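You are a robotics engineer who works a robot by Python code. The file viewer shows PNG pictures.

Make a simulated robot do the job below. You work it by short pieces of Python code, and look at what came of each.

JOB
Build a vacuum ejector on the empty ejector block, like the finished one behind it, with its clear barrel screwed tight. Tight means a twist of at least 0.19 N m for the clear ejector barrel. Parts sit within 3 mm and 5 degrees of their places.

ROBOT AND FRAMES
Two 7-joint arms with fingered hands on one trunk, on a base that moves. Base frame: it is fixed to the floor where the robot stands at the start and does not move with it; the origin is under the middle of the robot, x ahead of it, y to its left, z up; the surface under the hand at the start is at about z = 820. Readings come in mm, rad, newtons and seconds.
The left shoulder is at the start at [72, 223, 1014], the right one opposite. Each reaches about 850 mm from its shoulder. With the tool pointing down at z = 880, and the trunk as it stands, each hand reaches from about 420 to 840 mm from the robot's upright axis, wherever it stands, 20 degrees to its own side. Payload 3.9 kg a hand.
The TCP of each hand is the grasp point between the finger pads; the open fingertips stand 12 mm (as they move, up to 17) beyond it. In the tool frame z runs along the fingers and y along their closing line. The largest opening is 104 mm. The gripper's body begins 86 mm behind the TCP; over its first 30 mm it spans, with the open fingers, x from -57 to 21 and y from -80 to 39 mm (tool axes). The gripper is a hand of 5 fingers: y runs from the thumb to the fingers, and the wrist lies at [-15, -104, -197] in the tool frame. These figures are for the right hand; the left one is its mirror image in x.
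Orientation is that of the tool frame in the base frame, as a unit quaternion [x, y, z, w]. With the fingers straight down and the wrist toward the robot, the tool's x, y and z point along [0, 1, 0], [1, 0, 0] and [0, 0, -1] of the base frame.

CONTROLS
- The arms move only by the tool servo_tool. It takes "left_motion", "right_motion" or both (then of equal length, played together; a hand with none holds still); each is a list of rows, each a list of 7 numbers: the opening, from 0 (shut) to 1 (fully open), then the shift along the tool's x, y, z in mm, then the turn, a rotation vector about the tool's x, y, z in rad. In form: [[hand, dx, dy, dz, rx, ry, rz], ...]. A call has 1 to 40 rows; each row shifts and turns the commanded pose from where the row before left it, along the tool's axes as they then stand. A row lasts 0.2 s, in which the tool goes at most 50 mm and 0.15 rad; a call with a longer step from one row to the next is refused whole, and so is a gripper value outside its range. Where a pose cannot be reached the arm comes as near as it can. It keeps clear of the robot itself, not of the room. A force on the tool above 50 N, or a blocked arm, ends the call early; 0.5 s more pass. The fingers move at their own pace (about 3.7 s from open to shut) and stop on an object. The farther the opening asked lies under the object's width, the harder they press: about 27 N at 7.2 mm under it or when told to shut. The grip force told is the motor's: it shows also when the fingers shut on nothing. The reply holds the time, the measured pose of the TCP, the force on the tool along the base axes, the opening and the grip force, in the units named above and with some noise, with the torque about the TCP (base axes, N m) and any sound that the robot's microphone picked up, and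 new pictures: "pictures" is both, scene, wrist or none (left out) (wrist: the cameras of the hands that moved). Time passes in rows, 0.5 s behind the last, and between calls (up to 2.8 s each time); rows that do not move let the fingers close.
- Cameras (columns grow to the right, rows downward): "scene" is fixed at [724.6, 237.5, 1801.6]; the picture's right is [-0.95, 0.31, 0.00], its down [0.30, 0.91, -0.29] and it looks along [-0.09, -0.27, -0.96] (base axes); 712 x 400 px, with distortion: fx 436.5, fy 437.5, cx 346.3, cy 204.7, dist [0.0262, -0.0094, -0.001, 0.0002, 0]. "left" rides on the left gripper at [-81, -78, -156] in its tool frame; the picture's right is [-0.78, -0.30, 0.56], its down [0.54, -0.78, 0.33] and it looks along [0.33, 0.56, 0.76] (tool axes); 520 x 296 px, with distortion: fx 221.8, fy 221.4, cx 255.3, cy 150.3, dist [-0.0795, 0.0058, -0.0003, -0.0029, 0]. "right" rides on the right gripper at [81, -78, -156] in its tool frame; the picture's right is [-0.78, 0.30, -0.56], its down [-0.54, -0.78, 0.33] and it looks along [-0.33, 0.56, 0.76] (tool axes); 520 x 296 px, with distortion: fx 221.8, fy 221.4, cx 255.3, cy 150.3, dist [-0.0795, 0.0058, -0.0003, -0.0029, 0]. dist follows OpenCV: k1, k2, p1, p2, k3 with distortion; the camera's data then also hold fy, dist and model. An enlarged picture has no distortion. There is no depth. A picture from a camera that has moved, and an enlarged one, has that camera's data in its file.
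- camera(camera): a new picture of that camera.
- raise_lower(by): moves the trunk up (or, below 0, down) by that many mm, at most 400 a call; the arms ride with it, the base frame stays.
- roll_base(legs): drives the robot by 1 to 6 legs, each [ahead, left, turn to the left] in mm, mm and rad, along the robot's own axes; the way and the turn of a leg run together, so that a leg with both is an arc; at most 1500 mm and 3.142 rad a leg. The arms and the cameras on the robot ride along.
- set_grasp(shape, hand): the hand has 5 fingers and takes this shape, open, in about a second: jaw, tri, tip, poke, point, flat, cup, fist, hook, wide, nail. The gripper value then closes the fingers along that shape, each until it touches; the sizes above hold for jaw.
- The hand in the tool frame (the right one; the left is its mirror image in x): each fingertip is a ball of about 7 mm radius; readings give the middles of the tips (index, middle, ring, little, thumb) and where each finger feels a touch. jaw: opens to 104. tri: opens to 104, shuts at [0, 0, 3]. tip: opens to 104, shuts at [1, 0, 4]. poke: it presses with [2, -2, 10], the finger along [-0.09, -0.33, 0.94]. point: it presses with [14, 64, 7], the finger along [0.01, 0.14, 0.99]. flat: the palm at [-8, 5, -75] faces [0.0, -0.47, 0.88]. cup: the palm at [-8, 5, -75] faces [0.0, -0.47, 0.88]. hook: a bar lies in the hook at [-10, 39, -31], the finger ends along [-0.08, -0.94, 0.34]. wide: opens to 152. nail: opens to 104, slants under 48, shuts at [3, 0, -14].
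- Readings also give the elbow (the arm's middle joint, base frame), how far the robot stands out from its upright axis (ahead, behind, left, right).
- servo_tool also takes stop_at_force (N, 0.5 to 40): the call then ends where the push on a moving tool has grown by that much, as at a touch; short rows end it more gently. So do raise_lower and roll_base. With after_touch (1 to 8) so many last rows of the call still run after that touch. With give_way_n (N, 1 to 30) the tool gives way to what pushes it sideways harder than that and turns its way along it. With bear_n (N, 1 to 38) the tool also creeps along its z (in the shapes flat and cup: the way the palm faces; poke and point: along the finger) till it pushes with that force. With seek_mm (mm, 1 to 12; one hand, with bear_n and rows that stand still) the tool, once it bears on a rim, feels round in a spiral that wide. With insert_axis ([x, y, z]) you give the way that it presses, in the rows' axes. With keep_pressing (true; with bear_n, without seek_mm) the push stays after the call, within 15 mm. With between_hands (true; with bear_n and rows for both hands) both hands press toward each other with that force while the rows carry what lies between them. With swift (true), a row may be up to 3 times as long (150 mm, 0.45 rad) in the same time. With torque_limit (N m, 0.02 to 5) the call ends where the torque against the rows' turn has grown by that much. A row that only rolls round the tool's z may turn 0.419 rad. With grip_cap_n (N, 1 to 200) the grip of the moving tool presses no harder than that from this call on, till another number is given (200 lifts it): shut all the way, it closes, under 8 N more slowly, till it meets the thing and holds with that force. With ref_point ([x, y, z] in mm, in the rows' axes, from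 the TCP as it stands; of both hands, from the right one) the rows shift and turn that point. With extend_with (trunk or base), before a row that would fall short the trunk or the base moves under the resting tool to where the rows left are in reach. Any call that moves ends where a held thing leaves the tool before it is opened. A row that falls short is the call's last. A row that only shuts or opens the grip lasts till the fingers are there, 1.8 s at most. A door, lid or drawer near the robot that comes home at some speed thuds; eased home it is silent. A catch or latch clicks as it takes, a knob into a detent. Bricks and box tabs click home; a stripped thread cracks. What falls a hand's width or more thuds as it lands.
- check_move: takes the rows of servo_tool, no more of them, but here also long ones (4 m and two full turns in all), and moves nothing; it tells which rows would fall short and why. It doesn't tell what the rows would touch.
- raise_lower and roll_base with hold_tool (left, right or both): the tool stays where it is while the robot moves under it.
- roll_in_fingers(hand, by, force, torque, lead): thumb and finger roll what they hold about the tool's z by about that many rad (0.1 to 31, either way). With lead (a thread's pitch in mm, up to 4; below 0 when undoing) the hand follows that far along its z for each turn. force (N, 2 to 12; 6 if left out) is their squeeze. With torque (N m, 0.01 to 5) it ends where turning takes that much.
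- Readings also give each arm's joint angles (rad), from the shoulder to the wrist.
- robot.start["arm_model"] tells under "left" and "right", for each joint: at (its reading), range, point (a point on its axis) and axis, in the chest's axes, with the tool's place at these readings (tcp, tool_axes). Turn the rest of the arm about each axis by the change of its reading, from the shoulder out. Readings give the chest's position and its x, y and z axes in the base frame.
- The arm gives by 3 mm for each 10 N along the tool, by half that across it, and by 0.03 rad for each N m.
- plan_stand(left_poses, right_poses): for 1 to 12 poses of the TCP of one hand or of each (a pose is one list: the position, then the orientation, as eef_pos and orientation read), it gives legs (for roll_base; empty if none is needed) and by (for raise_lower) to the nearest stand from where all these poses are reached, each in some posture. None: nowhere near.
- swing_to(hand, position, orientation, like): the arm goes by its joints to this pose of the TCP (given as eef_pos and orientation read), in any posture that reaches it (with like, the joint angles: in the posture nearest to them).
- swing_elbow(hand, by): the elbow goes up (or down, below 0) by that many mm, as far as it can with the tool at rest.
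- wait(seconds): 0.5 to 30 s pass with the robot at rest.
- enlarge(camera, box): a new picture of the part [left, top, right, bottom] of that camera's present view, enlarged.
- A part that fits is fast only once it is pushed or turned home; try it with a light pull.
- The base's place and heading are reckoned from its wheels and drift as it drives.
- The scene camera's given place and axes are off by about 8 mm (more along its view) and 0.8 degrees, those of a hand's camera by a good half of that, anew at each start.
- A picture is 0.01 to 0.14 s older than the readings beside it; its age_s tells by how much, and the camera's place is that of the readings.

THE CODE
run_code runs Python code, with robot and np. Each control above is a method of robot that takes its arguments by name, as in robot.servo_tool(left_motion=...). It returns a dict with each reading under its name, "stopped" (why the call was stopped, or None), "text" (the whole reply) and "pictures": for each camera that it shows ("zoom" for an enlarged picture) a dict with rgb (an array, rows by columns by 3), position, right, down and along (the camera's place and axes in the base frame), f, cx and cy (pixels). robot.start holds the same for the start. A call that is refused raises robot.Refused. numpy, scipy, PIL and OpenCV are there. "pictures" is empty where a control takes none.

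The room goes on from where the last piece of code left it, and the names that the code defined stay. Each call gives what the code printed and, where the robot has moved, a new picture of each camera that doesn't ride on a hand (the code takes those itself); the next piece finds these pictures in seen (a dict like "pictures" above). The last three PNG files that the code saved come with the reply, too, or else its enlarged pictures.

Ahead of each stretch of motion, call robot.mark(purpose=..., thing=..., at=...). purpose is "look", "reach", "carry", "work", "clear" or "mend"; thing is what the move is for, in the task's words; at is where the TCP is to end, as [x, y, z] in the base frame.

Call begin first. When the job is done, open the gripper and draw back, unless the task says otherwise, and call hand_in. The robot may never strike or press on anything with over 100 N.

Request:
begin()

```text
The code runs in /workdir/runs/start0.
clock: 0.0
left_eef_pos: [524.1, 301.4, 1119.7]
left_orientation: [0.706, 0.708, 0.0, 0.0]
left_force: [-0.1, -0.6, 0.5]
left_wrist_torque: [0.0, 0.0, 0.01]
left_width: 103.6
left_gripper_force: 0.1
left_shape: jaw
left_fingertips: [[-6.1, 57.5, 2.9], [11.1, 59.3, 4.7], [28.3, 60.4, -0.2], [43.3, 57.0, -19.1], [-0.3, -58.7, 2.2]]
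left_joint angles: [1.995, 0.813, -0.782, 1.592, 1.25, -2.012, 0.585]
left_elbow: [299.1, 449.0, 1074.9]
right_eef_pos: [595.0, -107.0, 1153.3]
right_orientation: [0.707, 0.708, 0.0, -0.001]
right_force: [-0.1, -0.2, 0.0]
right_wrist_torque: [-0.01, -0.01, 0.01]
right_width: 103.9
right_gripper_force: 0.1
right_shape: jaw
right_fingertips: [[6.2, 57.8, 2.7], [-11.4, 59.3, 4.0], [-28.7, 59.2, 0.1], [-42.3, 57.1, -18.9], [0.4, -59.5, 2.4]]
right_joint angles: [2.342, 0.367, -1.325, 1.187, -1.735, 1.731, -2.346]
right_elbow: [334.3, -320.4, 1182.9]
trunk travel left (down, up): [-143.0, 249.0]
robot x, y, heading: [-0.4, -2.8, -0.004]
stands out: [671.0, 434.0, 532.0, 397.0]
chest position: [35.7, 0.6, 1021.2]
chest axes: [[0.9754, -0.0002, -0.2203], [0.0, 1.0, -0.0009], [0.2203, 0.0009, 0.9754]]
at 0 s; pictures: scene
```

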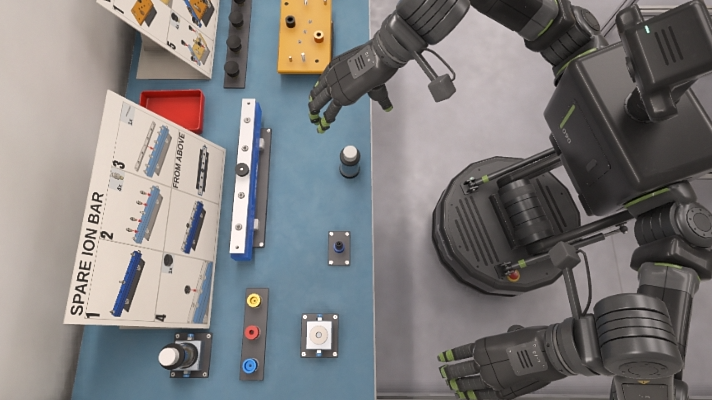

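```python
from PIL import Image
import json
print({k:(v if k not in('pictures','arm_model','text') else '...') for k,v in robot.start.items()})
print(robot.start['arm_model'])
p=robot.start['pictures']['scene']
print({k:v for k,v in p.items() if k!='rgb'})
def save(r,name,key='zoom'):
    Image.fromarray(np.asarray(r['pictures'][key]['rgb']).astype(np.uint8)).save(name)
r=robot.enlarge(camera='scene',box=[140,280,360,400]); save(r,'a.png'); print({k:v for k,v in r['pictures']['zoom'].items() if k!='rgb'}, r['pictures']['zoom']['rgb'].shape)
r=robot.enlarge(camera='scene',box=[280,130,420,280]); save(r,'b.png')
r=robot.enlarge(camera='scene',box=[50,80,290,340]); save(r,'c.png')
```

```text
{'stopped': None, 'text': '...', 'clock': 0.0, 'left_eef_pos': [524.1, 301.4, 1119.7], 'left_orientation': [0.706, 0.708, 0.0, 0.0], 'left_force': [-0.1, -0.6, 0.5], 'left_wrist_torque': [0.0, 0.0, 0.01], 'left_width': 103.6, 'left_gripper_force': 0.1, 'left_shape': 'jaw', 'left_fingertips': [[-6.1, 57.5, 2.9], [11.1, 59.3, 4.7], [28.3, 60.4, -0.2], [43.3, 57.0, -19.1], [-0.3, -58.7, 2.2]], 'left_joint angles': [1.995, 0.813, -0.782, 1.592, 1.25, -2.012, 0.585], 'left_elbow': [299.1, 449.0, 1074.9], 'right_eef_pos': [595.0, -107.0, 1153.3], 'right_orientation': [0.707, 0.708, 0.0, -0.001], 'right_force': [-0.1, -0.2, 0.0], 'right_wrist_torque': [-0.01, -0.01, 0.01], 'right_width': 103.9, 'right_gripper_force': 0.1, 'right_shape': 'jaw', 'right_fingertips': [[6.2, 57.8, 2.7], [-11.4, 59.3, 4.0], [-28.7, 59.2, 0.1], [-42.3, 57.1, -18.9], [0.4, -59.5, 2.4]], 'right_joint angles': [2.342, 0.367, -1.325, 1.187, -1.735, 1.731, -2.346], 'right_elbow': [334.3, -320.4, 1182.9], 'trunk travel left (down, up)': [-143.0, 249.0], 'robot x, y, heading': [-0.4, -2.8, -0.004], 'stands out': [671.0, 434.0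, 532.0, 397.0], 'chest position': [35.7, 0.6, 1021.2], 'chest axes': [[0.9754, -0.0002, -0.2203], [0.0, 1.0, -0.0009], [0.2203, 0.0009, 0.9754]], 'pictures': '...', 'arm_model': '...'}
{'left': {'at': [1.99456, 0.8135, -0.78138, 1.59157, 1.24931, -2.01324, 0.58469], 'range': [[-1.15192, 2.96706], [-0.40143, 2.56563], [-2.56563, 2.56563], [0.03491, 2.51327], [-2.86234, 2.86234], [-2.00713, 2.00713], [-3.00197, 3.00197]], 'point': [[37.1, 152.6, 0.3], [37.1, 222.1, 0.4], [98.6, 293.5, 28.4], [245.4, 450.5, 110.9], [273.4, 416.5, 199.3], [306.1, 313.7, 374.4], [348.1, 313.8, 338.9]], 'axis': [[0.0002, -1.0, -0.0009], [-0.4137, -0.0009, 0.9104], [-0.6253, -0.7266, -0.2848], [0.7612, -0.4872, -0.4281], [-0.1593, 0.4995, -0.8515], [-0.356, -0.8336, -0.4224], [-0.764, -0.0007, 0.6452]], 'slides': [False, False, False, False, False, False, False], 'tcp': [451.7, 298.9, 205.2], 'tool_axes': [[-0.0002, 1.0, 0.0009], [0.9751, 0.0, 0.2219], [0.2219, 0.0009, -0.9751]]}, 'right': {'at': [2.34136, 0.36687, -1.32523, 1.18665, -1.73503, 1.73119, -2.34607], 'range': [[-1.15192, 2.96706], [-0.40143, 2.56563], [-2.56563, 2.56563], [0.03491, 2.51327], [-2.86234, 2.86234], [-2.00713, 2.00713], [-3.00197, 3.00197]], 'point': [[37.2, -154.5, 0.1], [37.2, -224.0, 0.0], [102.9, -259.3, 64.0], [257.6, -323.5, 221.9], [300.8, -268.8, 291.9], [367.3, -123.9, 421.8], [409.3, -123.8, 386.3]], 'axis': [[0.0002, -1.0, -0.0009], [0.6985, 0.0008, -0.7156], [0.6681, -0.3591, 0.6517], [-0.7399, -0.2276, 0.6331], [0.3237, 0.7046, 0.6315], [-0.4609, 0.7003, -0.5451], [0.764, 0.0007, -0.6452]], 'slides': [False, False, False, False, False, False, False], 'tcp': [512.9, -108.7, 252.6], 'tool_axes': [[-0.0002, 1.0, 0.0009], [0.9751, 0.0, 0.2219], [0.2219, 0.0009, -0.9751]]}}
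{'position': array([ 724.6,  237.5, 1801.6]), 'right': array([-0.9503,  0.3114,  0.    ]), 'down': array([ 0.2982,  0.9101, -0.2876]), 'along': array([-0.0895, -0.2733, -0.9578]), 'f': 436.5, 'cx': 346.3, 'cy': 204.7, 'fy': 437.5, 'dist': array([ 0.0262, -0.0094, -0.001 ,  0.0002,  0.    ]), 'model': 'radial', 'age_s': 0.039}
{'position': array([ 724.6,  237.5, 1801.6]), 'right': array([-0.9503,  0.3114,  0.    ]), 'down': array([ 0.2982,  0.9101, -0.2876]), 'along': array([-0.0895, -0.2733, -0.9578]), 'f': 1420.2, 'cx': 667.4, 'cy': -239.0, 'age_s': 0.039} (398, 712, 3)
at 0 s; pictures: a.png, b.png, c.png
```

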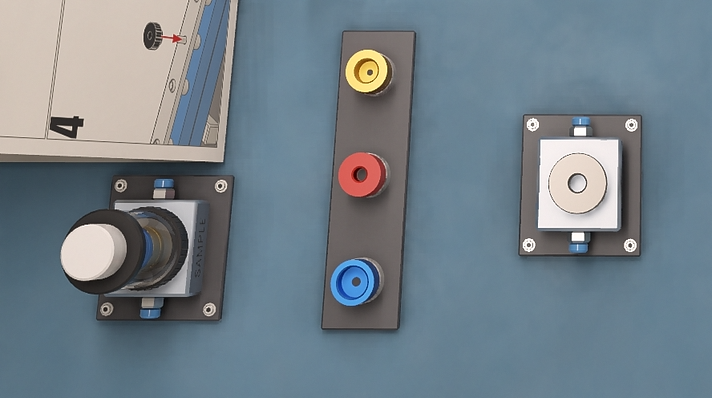

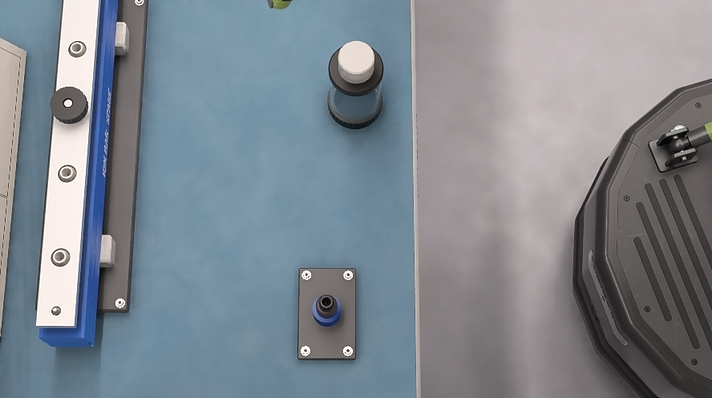

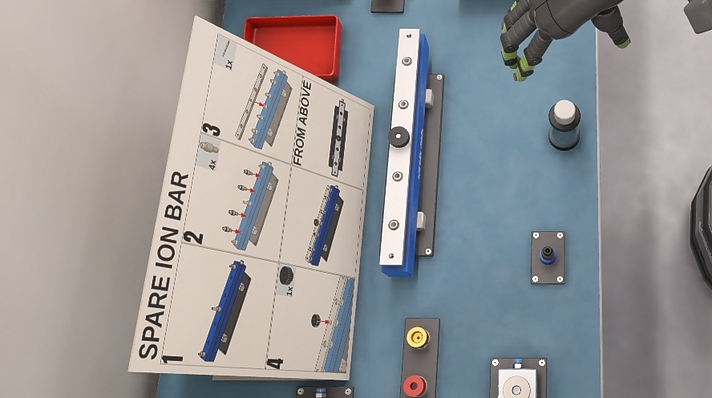

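```python
r=robot.enlarge(camera='scene',box=[150,325,220,385]); save(r,'a.png')
r=robot.camera(camera='left'); L0=r['pictures']['left'];  Image.fromarray(L0['rgb']).resize((1040,592),Image.LANCZOS).save('b.png'); print({k:v for k,v in L0.items() if k!='rgb'})
r=robot.camera(camera='right'); R0=r['pictures']['right']; Image.fromarray(R0['rgb']).resize((1040,592),Image.LANCZOS).save('c.png'); print({k:v for k,v in R0.items() if k!='rgb'})
```

```text
{'position': array([ 446.8,  219.8, 1277.3]), 'right': array([-0.2976, -0.7761, -0.556 ]), 'down': array([-0.7771,  0.5352, -0.3312]), 'along': array([ 0.5547,  0.3334, -0.7624]), 'f': 221.8, 'cx': 255.3, 'cy': 150.3, 'fy': 221.4, 'dist': array([-0.0795,  0.0058, -0.0003, -0.0029,  0.    ]), 'model': 'radial', 'age_s': 0.027}
{'position': array([ 517.8,  -25.9, 1309.2]), 'right': array([ 0.2956, -0.7757,  0.5576]), 'down': array([-0.7771, -0.5347, -0.332 ]), 'along': array([ 0.5557, -0.3351, -0.7609]), 'f': 221.8, 'cx': 255.3, 'cy': 150.3, 'fy': 221.4, 'dist': array([-0.0795,  0.0058, -0.0003, -0.0029,  0.    ]), 'model': 'radial', 'age_s': 0.033}
at 0 s; pictures: a.png, b.png, c.png
```

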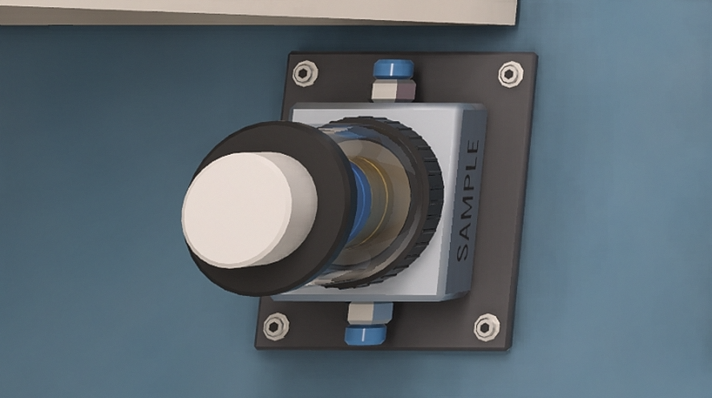

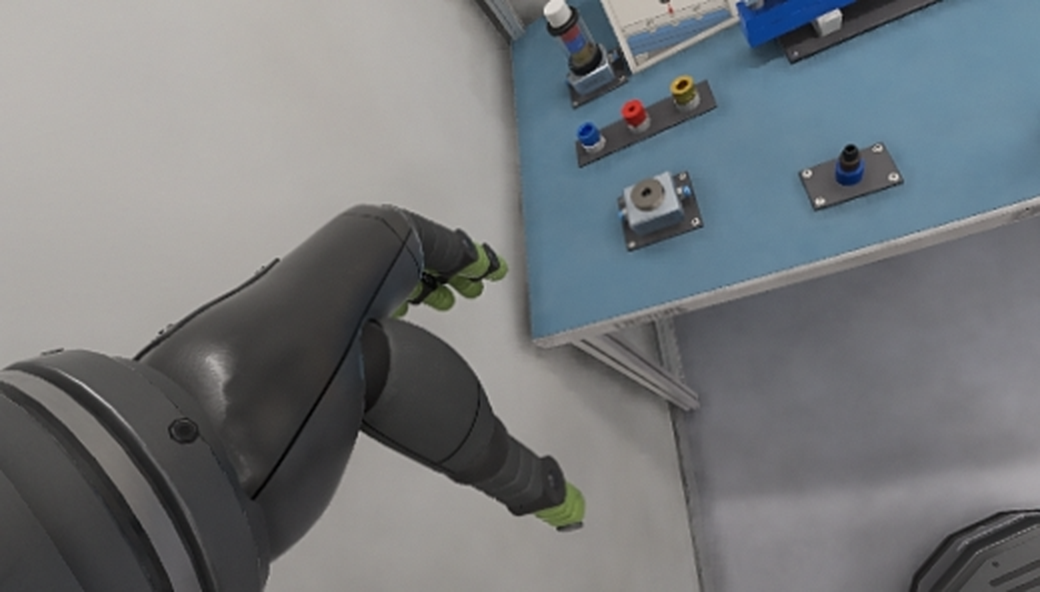

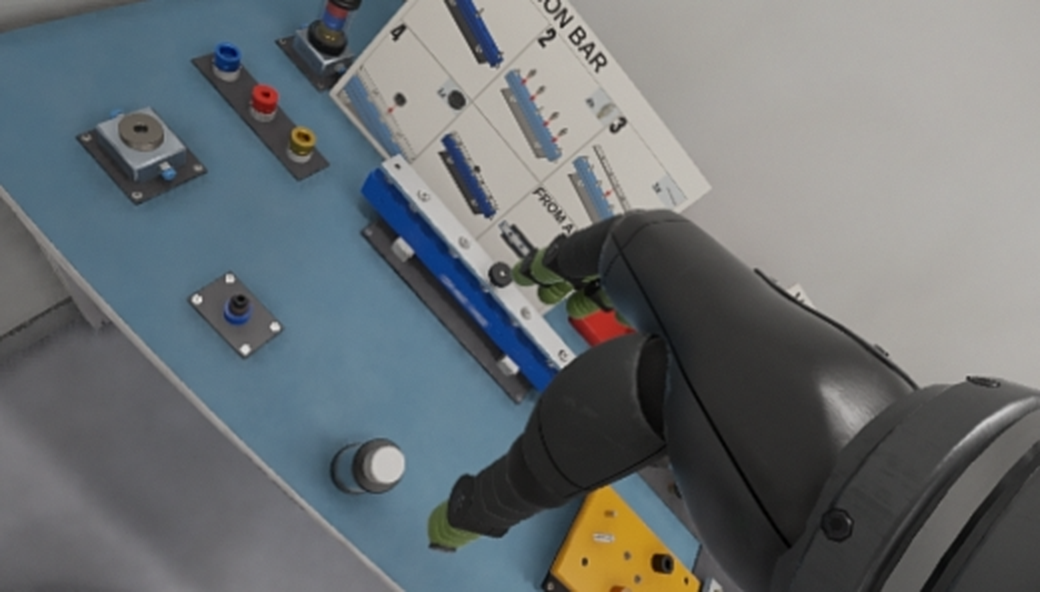

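```python
r=robot.enlarge(camera='left',box=[250,0,340,56]); save(r,'a.png')
r=robot.enlarge(camera='right',box=[120,0,210,52]); save(r,'b.png')
r=robot.enlarge(camera='left',box=[275,30,370,90]); save(r,'c.png')
```

```text
at 0 s; pictures: a.png, b.png, c.png
```

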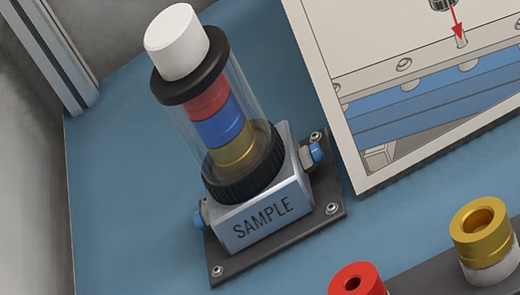

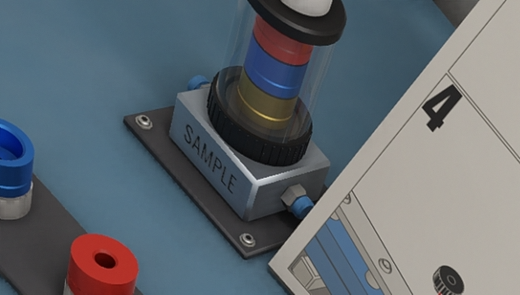

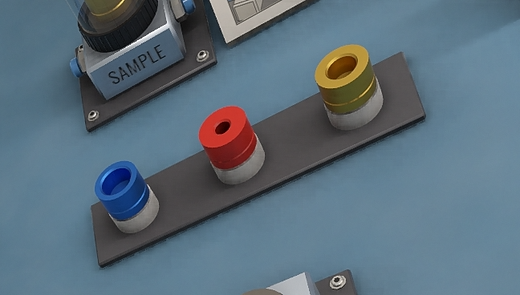

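```python
Z={}
def zoom(cam,box,name=None,up=1):
    r=robot.enlarge(camera=cam,box=box); p=r['pictures']['zoom']
    if name:
        im=Image.fromarray(p['rgb'])
        if up!=1: im=im.resize((int(im.width*up),int(im.height*up)),Image.LANCZOS)
        im.save(name)
    return p
Z['Lsample']=zoom('left',[262,0,326,56],'a.png',2); print(Z['Lsample']['rgb'].shape)
Z['Lblock']=zoom('left',[300,80,370,128],'b.png',2); print(Z['Lblock']['rgb'].shape)
Z['Rbarrel']=zoom('right',[150,210,220,256],'c.png',2); print(Z['Rbarrel']['rgb'].shape)
```

```text
(295, 520, 3)
(295, 520, 3)
(295, 520, 3)
at 0 s; pictures: a.png, b.png, c.png
```

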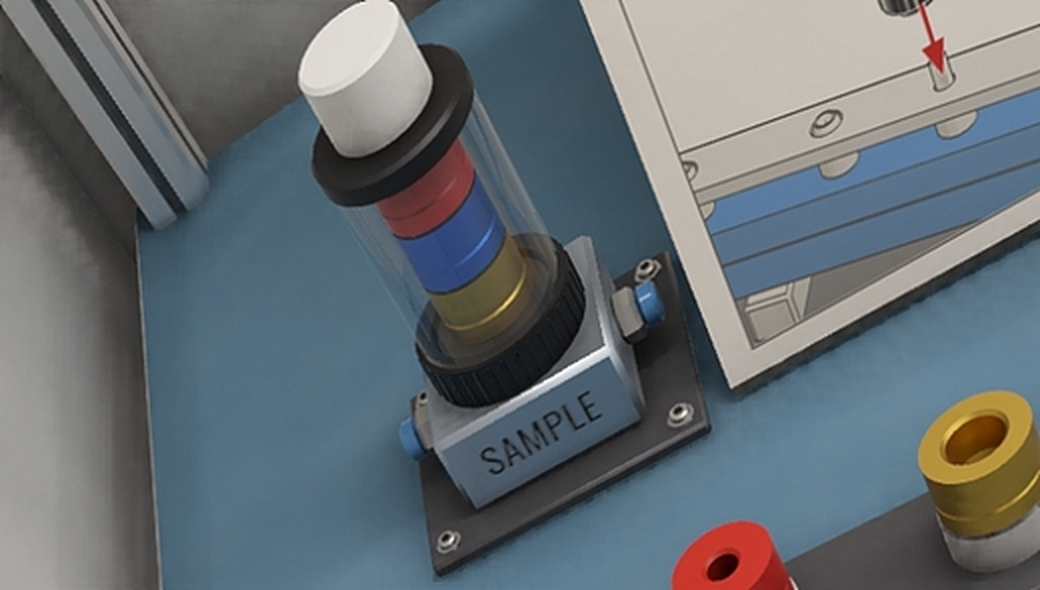

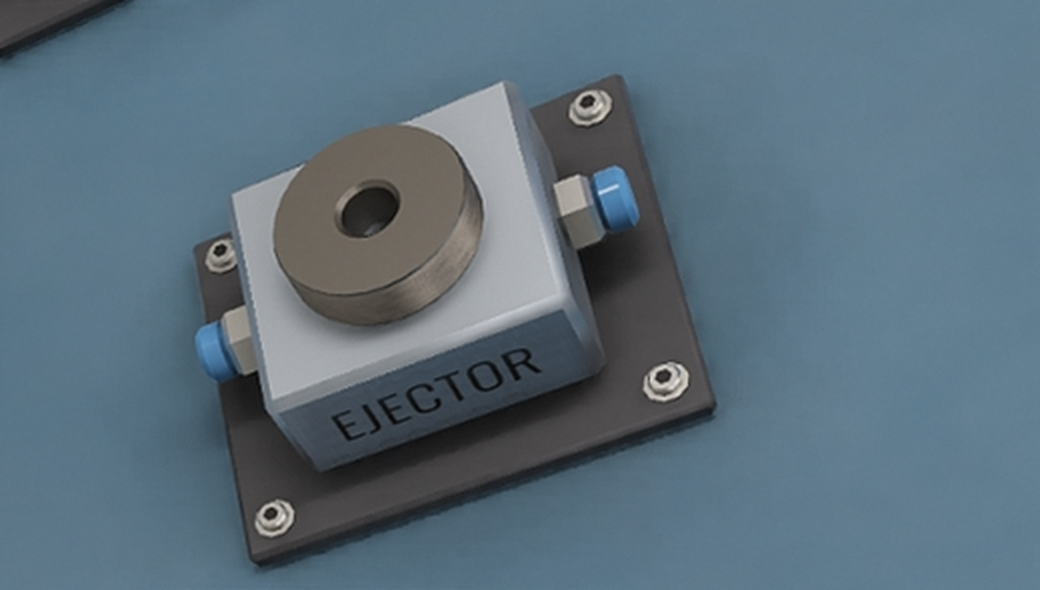

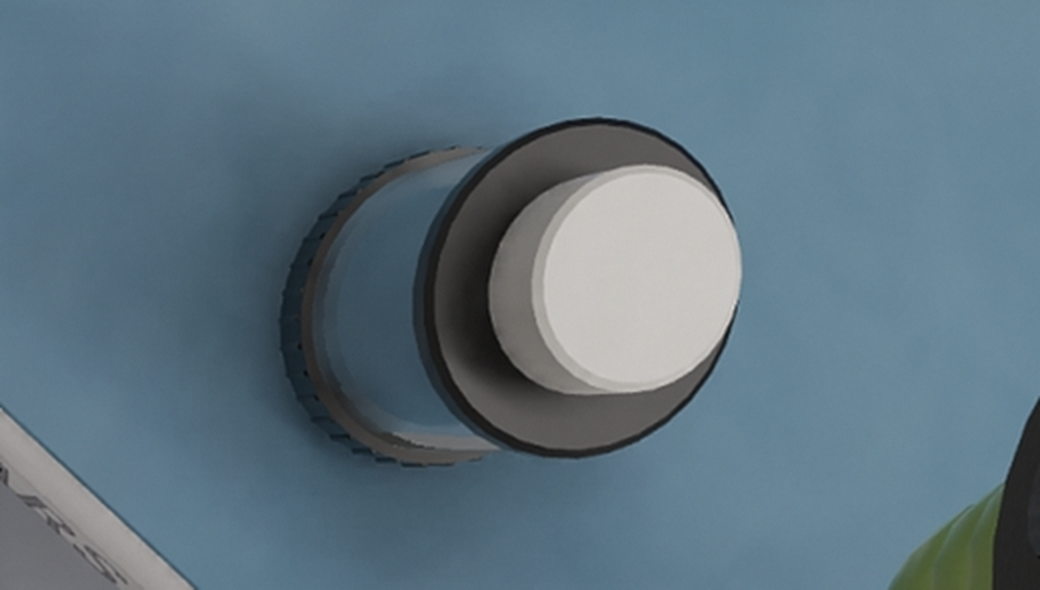

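```python
Z['Sblock']=zoom('scene',[270,305,370,365],'a.png',1.5); print(Z['Sblock']['rgb'].shape, Z['Sblock']['f'])
Z['Rblock']=zoom('right',[25,48,120,104],'b.png',2); print(Z['Rblock']['f'])
Z['Rnoz']=zoom('right',[75,15,200,86],'c.png',2)
```

```text
(398, 712, 3) 2911.3
984.0
at 0 s; pictures: a.png, b.png, c.png
```

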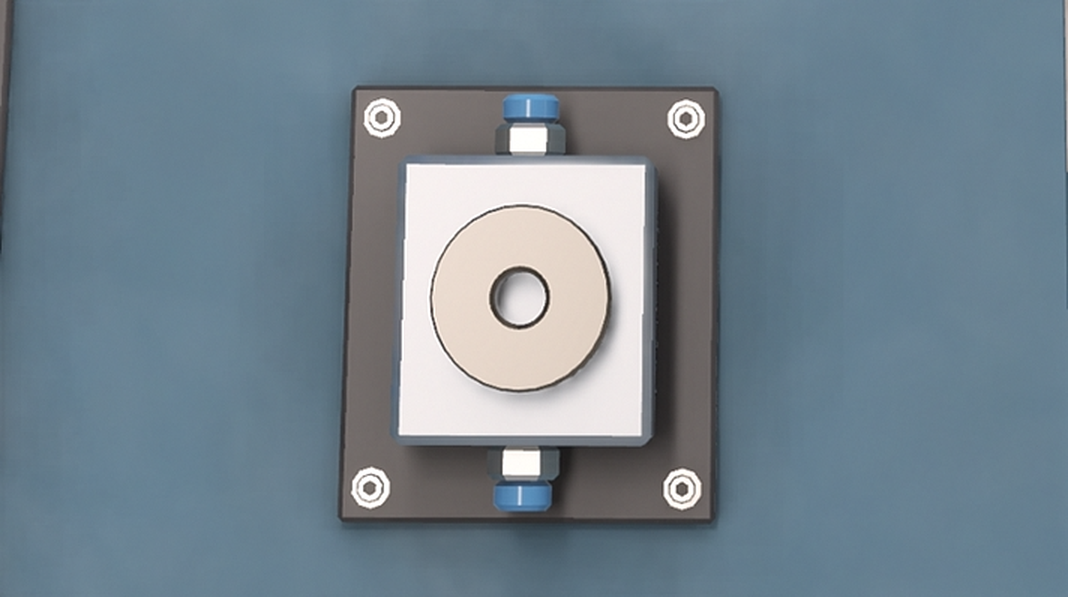

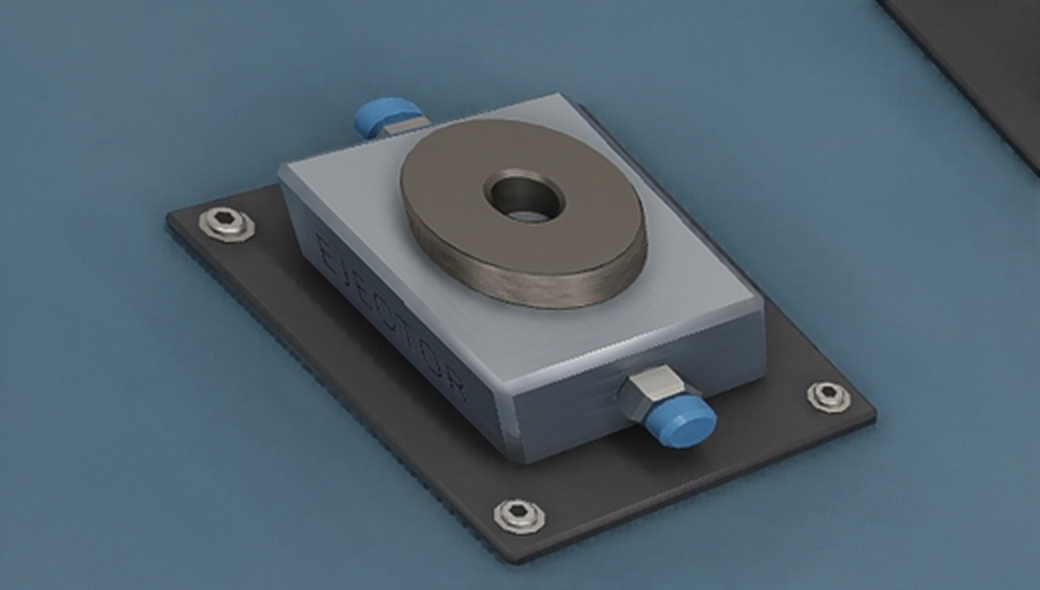

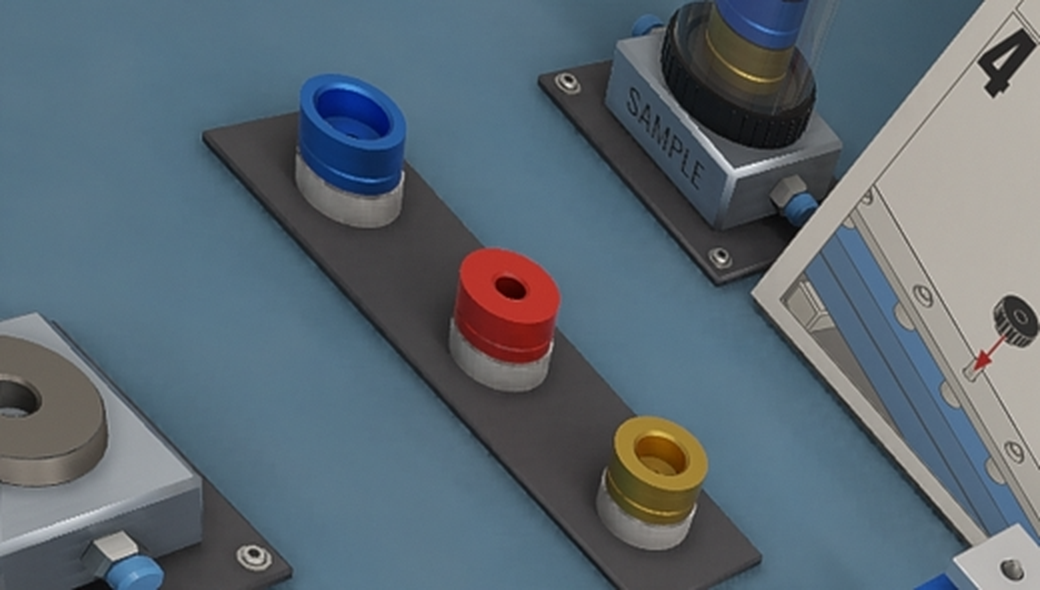

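```python
Z['Snoz']=zoom('scene',[175,285,335,380],'a.png',1.5)
Z['Lnoz']=zoom('left',[275,30,370,90],'b.png',2)
Z['Sbarrel']=zoom('scene',[300,135,400,191],'c.png',1.5)
```

```text
at 0 s; pictures: a.png, b.png, c.png
```

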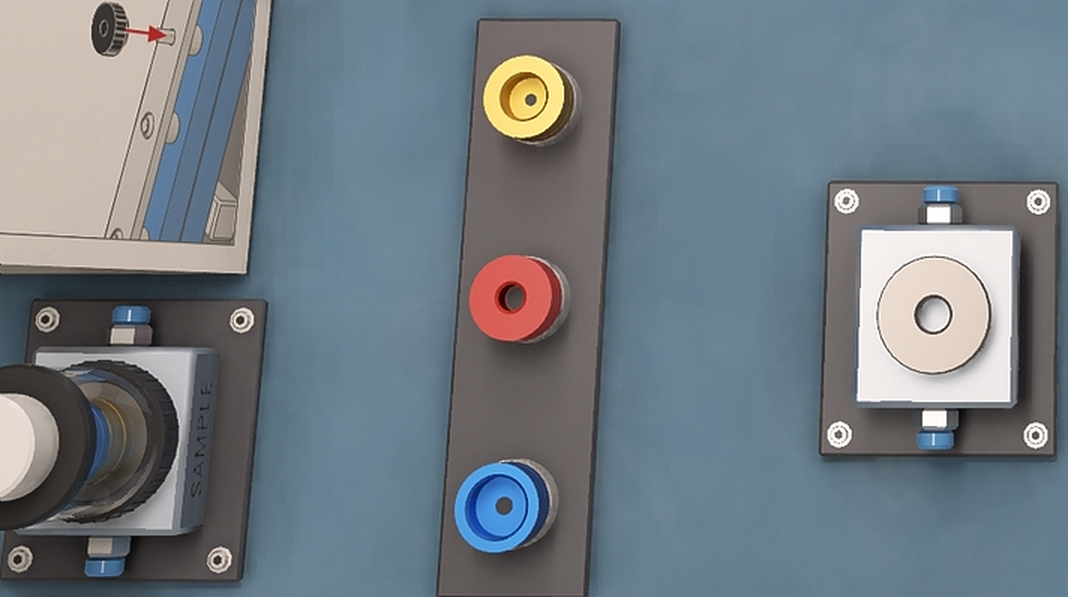

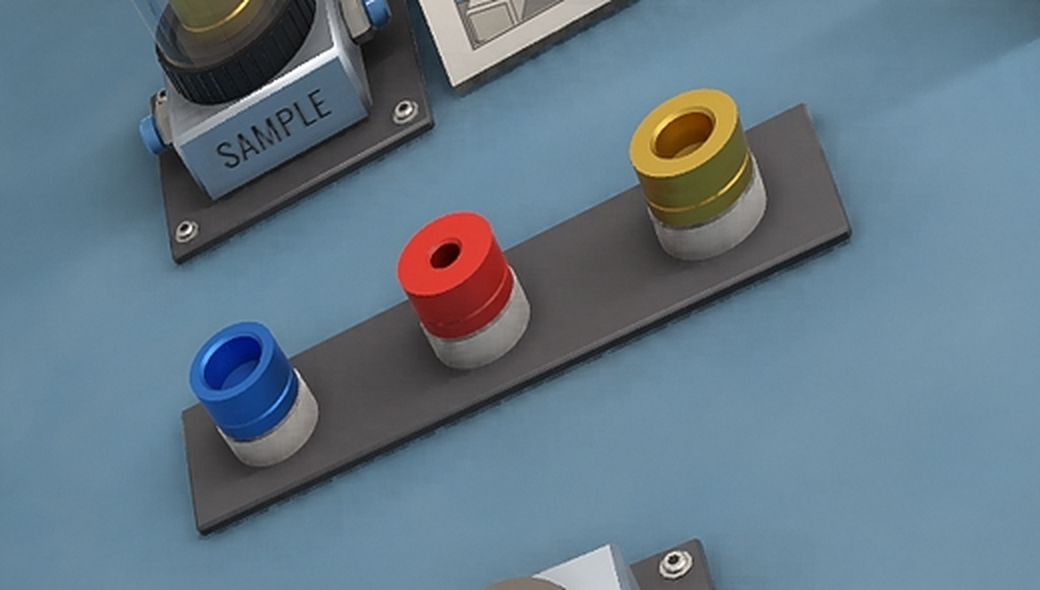

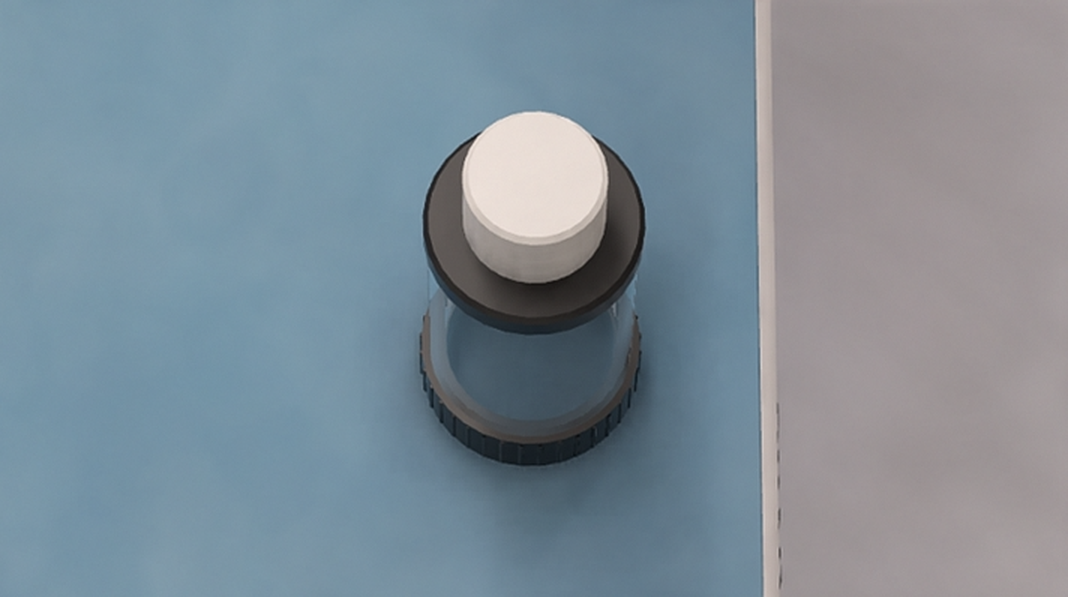

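```python
Z['Ssm']=zoom('scene',[295,222,385,273],'a.png',1.5)
Z['Lsm']=zoom('left',[388,64,464,108],'b.png',2)
Z['Rsm']=zoom('right',[78,132,160,182],'c.png',2)
```

```text
at 0 s; pictures: a.png, b.png, c.png
```

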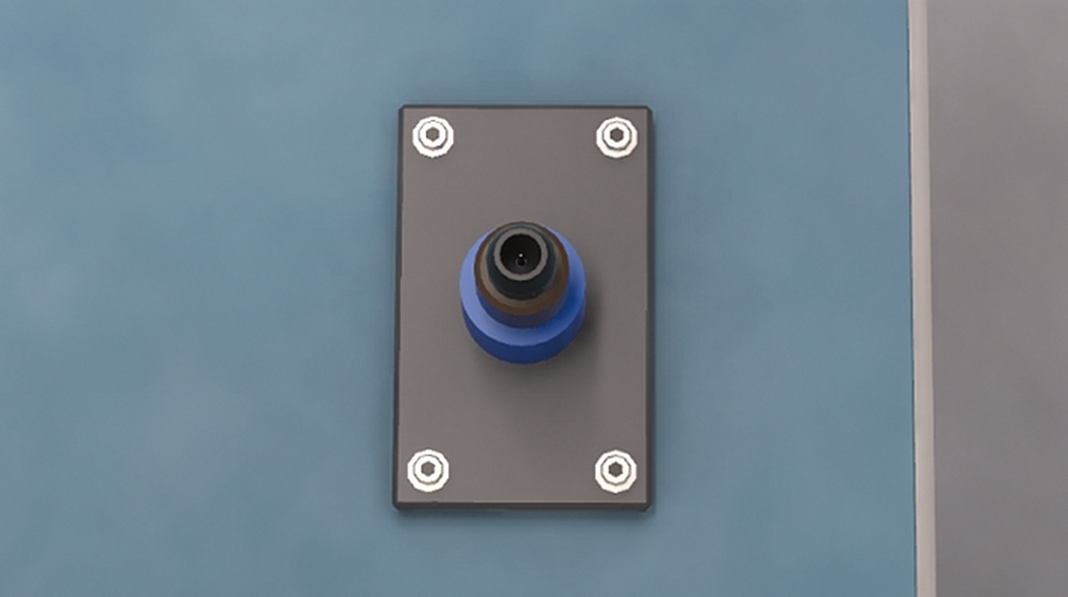

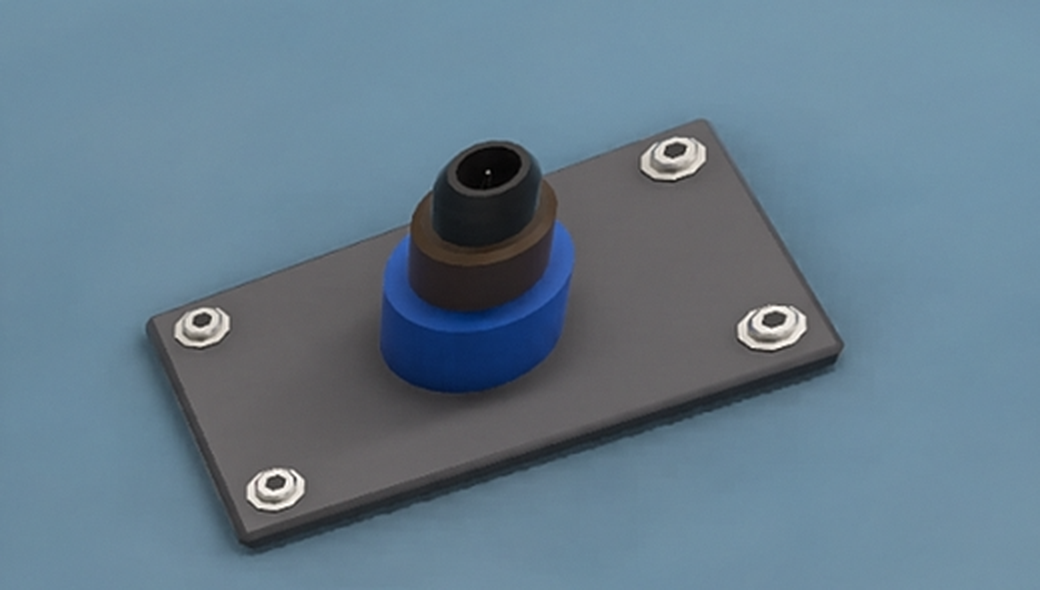

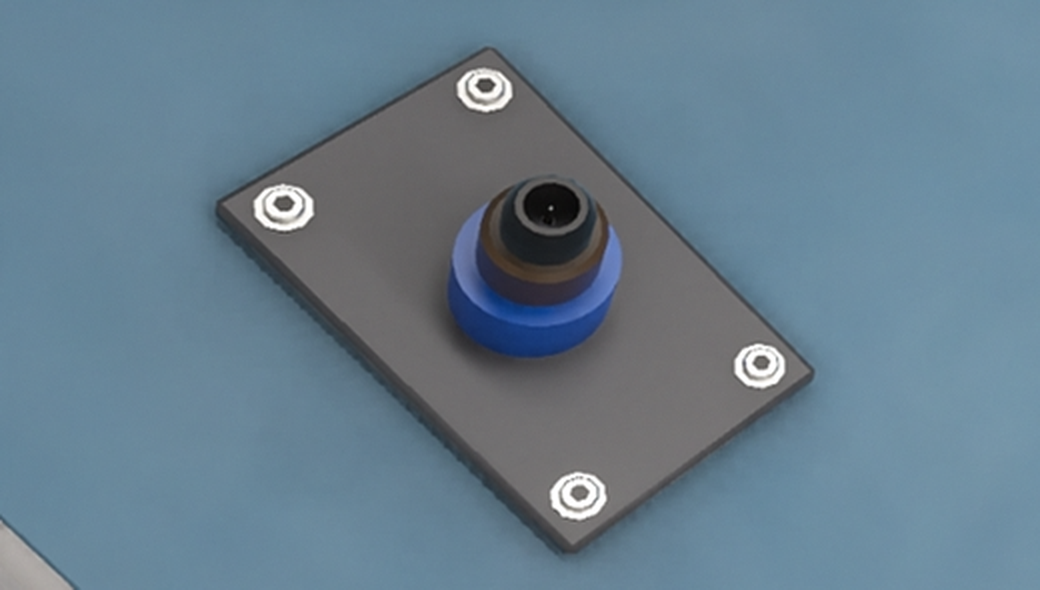

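```python
from scipy.spatial.transform import Rotation as Rot
from scipy.optimize import least_squares
OBS=[]  # (cam, pic, name, u, v)
def add(cam,pic,s,d):
    for n,(u,v) in d.items(): OBS.append((cam,pic,n,(u+0.5)/s-0.5,(v+0.5)/s-0.5))
add('scene',Z['Sblock'],1.5,dict(bFR=(381,117),bNR=(686,118),bFL=(370,488),bNL=(682,489),boss=(520,297)))
add('left',Z['Lblock'],2,dict(bFR=(588,103),bNR=(664,378),bFL=(219,250),bNL=(271,513),boss=(367,208)))
add('right',Z['Rblock'],2,dict(bNL=(225,217),bNR=(519,510),bFR=(830,390),boss=(524,195)))
add('scene',Z['Ssm'],1.5,dict(eFR=(433,134),eNR=(617,134),eFL=(428,469),eNL=(616,470),em=(520,255)))
add('left',Z['Lsm'],2,dict(eFR=(676,150),eNR=(774,319),eFL=(202,319),eNL=(275,482),em=(492,168)))
add('right',Z['Rsm'],2,dict(eFL=(485,85),eNL=(283,203),eFR=(761,362),eNR=(580,493),em=(551,206)))
add('scene',Z['Snoz'],1.5,dict(Y=(524,97),R=(510,298),B=(497,507),sNR=(241,320),sNL=(218,559)))
add('left',Z['Lnoz'],2,dict(Y=(684,132),R=(446,253),B=(229,361),sNR=(404,108),sNL=(185,228)))
add('right',Z['Rnoz'],2,dict(Y=(661,453),R=(509,286),B=(353,112),sNL=(567,79),sNR=(721,255)))
add('scene',Z['Sbarrel'],1.5,dict(bar=(535,174)))
add('right',Z['Rbarrel'],2,dict(bar=(642,275)))
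def camRT(p,c=None):
    R=np.array([p['right'],p['down'],p['along']],float).T
    U,_,Vt=np.linalg.svd(R); R=U@Vt
    t=np.array(p['position'],float)
    if c is not None:
        t=t+R@c[:3]; R=R@Rot.from_rotvec(c[3:6]).as_matrix()
    return R,t
def proj(p,X,c=None):
    R,t=camRT(p,c); x=(np.atleast_2d(X)-t)@R
    return np.c_[p['f']*x[:,0]/x[:,2]+p['cx'],p['f']*x[:,1]/x[:,2]+p['cy']]
def ray(p,u,v,c=None):
    R,t=camRT(p,c); d=R@np.array([(u-p['cx'])/p['f'],(v-p['cy'])/p['f'],1]); return t,d/np.linalg.norm(d)
def tri(rays):
    A=np.zeros((3,3));b=np.zeros(3)
    for t,d in rays:
        M=np.eye(3)-np.outer(d,d);A+=M;b+=M@t
    X=np.linalg.solve(A,b); return X,[np.linalg.norm(np.cross(X-t,d)) for t,d in rays]
def onz(p,u,v,z,c=None,s=1):
    t,d=ray(p,(u+.5)/s-.5,(v+.5)/s-.5,c); return t+d*(z-t[2])/d[2]
np.set_printoptions(precision=2,suppress=True,linewidth=150)
names=sorted({o[2] for o in OBS})
X0={}
for n in names:
    X,e=tri([ray(o[1],o[3],o[4]) for o in OBS if o[2]==n]); X0[n]=X; print(n,X,np.array(e))
cams=['scene','left','right']
sig={'scene':np.r_[5,5,8,[np.radians(.5)]*3],'left':np.r_[3,3,3,[np.radians(.3)]*3],'right':np.r_[3,3,3,[np.radians(.3)]*3]}
def res(x):
    C={c:x[6*i:6*i+6] for i,c in enumerate(cams)}; P={n:x[18+3*i:21+3*i] for i,n in enumerate(names)}
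    r=[]
    for cam,p,n,u,v in OBS:
        R,t=camRT(p,C[cam]); dist=((P[n]-t)@R)[2]
        r+=list((proj(p,P[n],C[cam])[0]-[u,v])*dist/p['f']/0.25)
    for c in cams: r+=list(C[c]/sig[c])
    zs=np.array([P[n][2] for n in names if n[0] in 'bs' and n[1] in 'FN']); r+=list((zs-zs.mean())/0.2)
    return np.array(r)
s=least_squares(res,np.r_[np.zeros(18),np.concatenate([X0[n] for n in names])],x_scale='jac')
C={c:s.x[6*i:6*i+6] for i,c in enumerate(cams)}; P={n:s.x[18+3*i:21+3*i] for i,n in enumerate(names)}
print(s.cost,len(s.fun))
for c in cams: print(c,C[c][:3],np.degrees(C[c][3:]))
for n in names: print(n,P[n])
```

```text
B [930.62 223.86 840.23] [6.55 8.94 3.92]
R [909.62 160.29 840.31] [7.66 9.69 3.36]
Y [888.49  97.08 841.18] [8.33 9.33 2.11]
bFL [823.74 235.16 805.19] [8.31 8.31]
bFR [795.67 162.13 809.49] [8.45 9.84 3.42]
bNL [755.95 257.47 808.13] [ 7.94 10.25  5.35]
bNR [731.33 183.02 808.86] [ 8.86 10.2   4.31]
bar [ 591.43 -152.91  873.84] [6.58 6.58]
boss [775.25 209.41 849.27] [8.06 9.93 4.5 ]
eFL [703.5   63.57 811.33] [10.65  9.91  3.68]
eFR [682.18  -0.22 812.72] [11.42  9.38  3.8 ]
eNL [668.45  74.95 811.36] [10.96 10.09  4.16]
eNR [647.25  10.98 812.88] [11.7   9.44  4.33]
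em [675.1   37.19 854.52] [11.09  9.71  3.68]
sNL [1030.63  210.71  809.99] [6.19 9.   3.79]
sNR [1006.16  136.62  810.2 ] [7.09 8.86 2.41]
21.671901421600225 116
scene [ 3.13 -5.99  4.99] [ 0.82  0.02 -0.58]
left [-1.98  1.61 -1.19] [ 0.39 -0.   -0.2 ]
right [ 0.28 -1.83  2.87] [0.01 0.18 0.17]
B [916.21 214.52 858.84]
R [896.45 152.97 858.72]
Y [876.65  91.54 859.07]
bFL [808.48 226.27 829.93]
bFR [785.52 154.28 829.87]
bNL [746.11 246.11 829.9 ]
bNR [722.97 174.32 829.87]
bar [ 588.56 -144.29  924.54]
boss [765.52 200.18 868.08]
eFL [697.21  58.5  830.29]
eFR [677.16  -3.85 830.26]
eNL [663.15  69.52 830.36]
eNR [643.18   7.02 830.21]
em [670.07  32.7  870.83]
sNL [1013.15  201.94  829.88]
sNR [990.18 130.09 829.81]
at 0 s; pictures: none, as the robot has not moved
```

```python
S0=robot.start['pictures']['scene']
def d2(p,a,b,z,c,s): return np.linalg.norm(onz(p,*a,z,c,s)-onz(p,*b,z,c,s))
cs=C['scene']
print('Y dia',d2(Z['Snoz'],(483,97),(565,97),859,cs,1.5),'hole',d2(Z['Snoz'],(499,97),(549,97),859,cs,1.5))
print('R dia',d2(Z['Snoz'],(469,298),(551,298),859,cs,1.5),'hole',d2(Z['Snoz'],(495,298),(525,298),859,cs,1.5))
print('B dia',d2(Z['Snoz'],(455,507),(539,507),859,cs,1.5),'hole',d2(Z['Snoz'],(465,507),(529,507),859,cs,1.5))
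print('boss',d2(Z['Sblock'],(430,297),(611,297),868,cs,1.5),'hole',d2(Z['Sblock'],(490,297),(550,297),868,cs,1.5),d2(Z['Sblock'],(495,297),(546,297),868,cs,1.5))
print('silencer',d2(Z['Sbarrel'],(462,178),(608,178),924,cs,1.5),'cap',d2(Z['Sbarrel'],(423,220),(646,220),902,cs,1.5),'ring',d2(Z['Sbarrel'],(419,350),(643,350),830,cs,1.5))
print('edge',onz(Z['Sbarrel'],770,10,820,cs,1.5),onz(Z['Ssm'],935,590,820,cs,1.5))
for uv in [(432,235),(440,200),(470,163),(500,157),(445,270),(480,292),(510,296)]: print('base',onz(S0,*uv,150,cs),onz(S0,*uv,50,cs))
for uv in [(210,328),(226,148),(108,90),(65,323)]: print('sign',onz(S0,*uv,820,cs),onz(S0,*uv,1050,cs))
import cv2
def overlay(p,c,circles,name,up=2):
    im=cv2.resize(np.ascontiguousarray(p['rgb']),None,fx=up,fy=up,interpolation=cv2.INTER_CUBIC)
    for ci in circles:
        cen,r=ci[0],ci[1]; ax=np.array(ci[2],float) if len(ci)>2 else np.array([0,0,1.])
        e1=np.cross(ax,[0.3,1,0]);e1/=np.linalg.norm(e1);e2=np.cross(ax,e1)
        a=np.linspace(0,2*np.pi,72,endpoint=False)
        pts=np.array(cen)+r*(np.outer(np.cos(a),e1)+np.outer(np.sin(a),e2))
        for u,v in (proj(p,pts,c)+.5)*up-.5:
            cv2.circle(im,(int(round(u*16)),int(round(v*16))),16,(0,255,0),-1,cv2.LINE_AA,4)
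    Image.fromarray(im).save(name)
def at(n,z): return np.r_[P[n][:2],z]
overlay(Z['Lnoz'],C['left'],[(at(n,z),r) for n in 'YRB' for z,r in[(859,12.5),(839,12.5),(825,13.5)]],'a.png')
overlay(Z['Sbarrel'],cs,[(at('bar',z),r) for z,r in[(924,15),(902,15),(902,24),(896,24),(832,26),(821,26)]],'b.png',1.5)
overlay(Z['Lblock'],C['left'],[(at('boss',z),r) for z,r in[(868,19),(858,19),(868,5.5)]],'c.png')
```

```text
Y dia 27.400792410814056 hole 16.707800227280266
R dia 26.822410323337188 hole 9.813076929546945
B dia 26.886594354499103 hole 20.485024251792932
boss 36.964976752607036 hole 12.253574739506094 10.415545896504668
silencer 29.84350348806894 cap 46.59177140289349 ring 50.10175598654596
edge [ 508.41 -212.33  820.  ] [611.39 108.26 820.  ]
base [277.25 -45.46 150.  ] [250.43 -62.28  50.  ]
base [ 195.65 -169.48  150.  ] [ 163.88 -193.81   50.  ]
base [  20.69 -281.11  150.  ] [ -21.69 -312.21   50.  ]
base [-107.15 -268.7   150.  ] [-157.29 -299.05   50.  ]
base [279.07  96.53 150.  ] [252.36  88.34  50.  ]
base [184.73 212.57 150.  ] [152.29 211.41  50.  ]
base [ 83.97 259.88 150.  ] [ 45.43 261.59  50.  ]
sign [987.48 115.2  820.  ] [ 924.47  142.57 1050.  ]
sign [ 859.87 -289.61  820.  ] [ 826.85 -167.09 1050.  ]
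sign [1111.29 -539.11  820.  ] [1019.18 -357.94 1050.  ]
sign [1283.71   10.37  820.  ] [1151.07   62.38 1050.  ]
at 0 s; pictures: a.png, b.png, c.png
```

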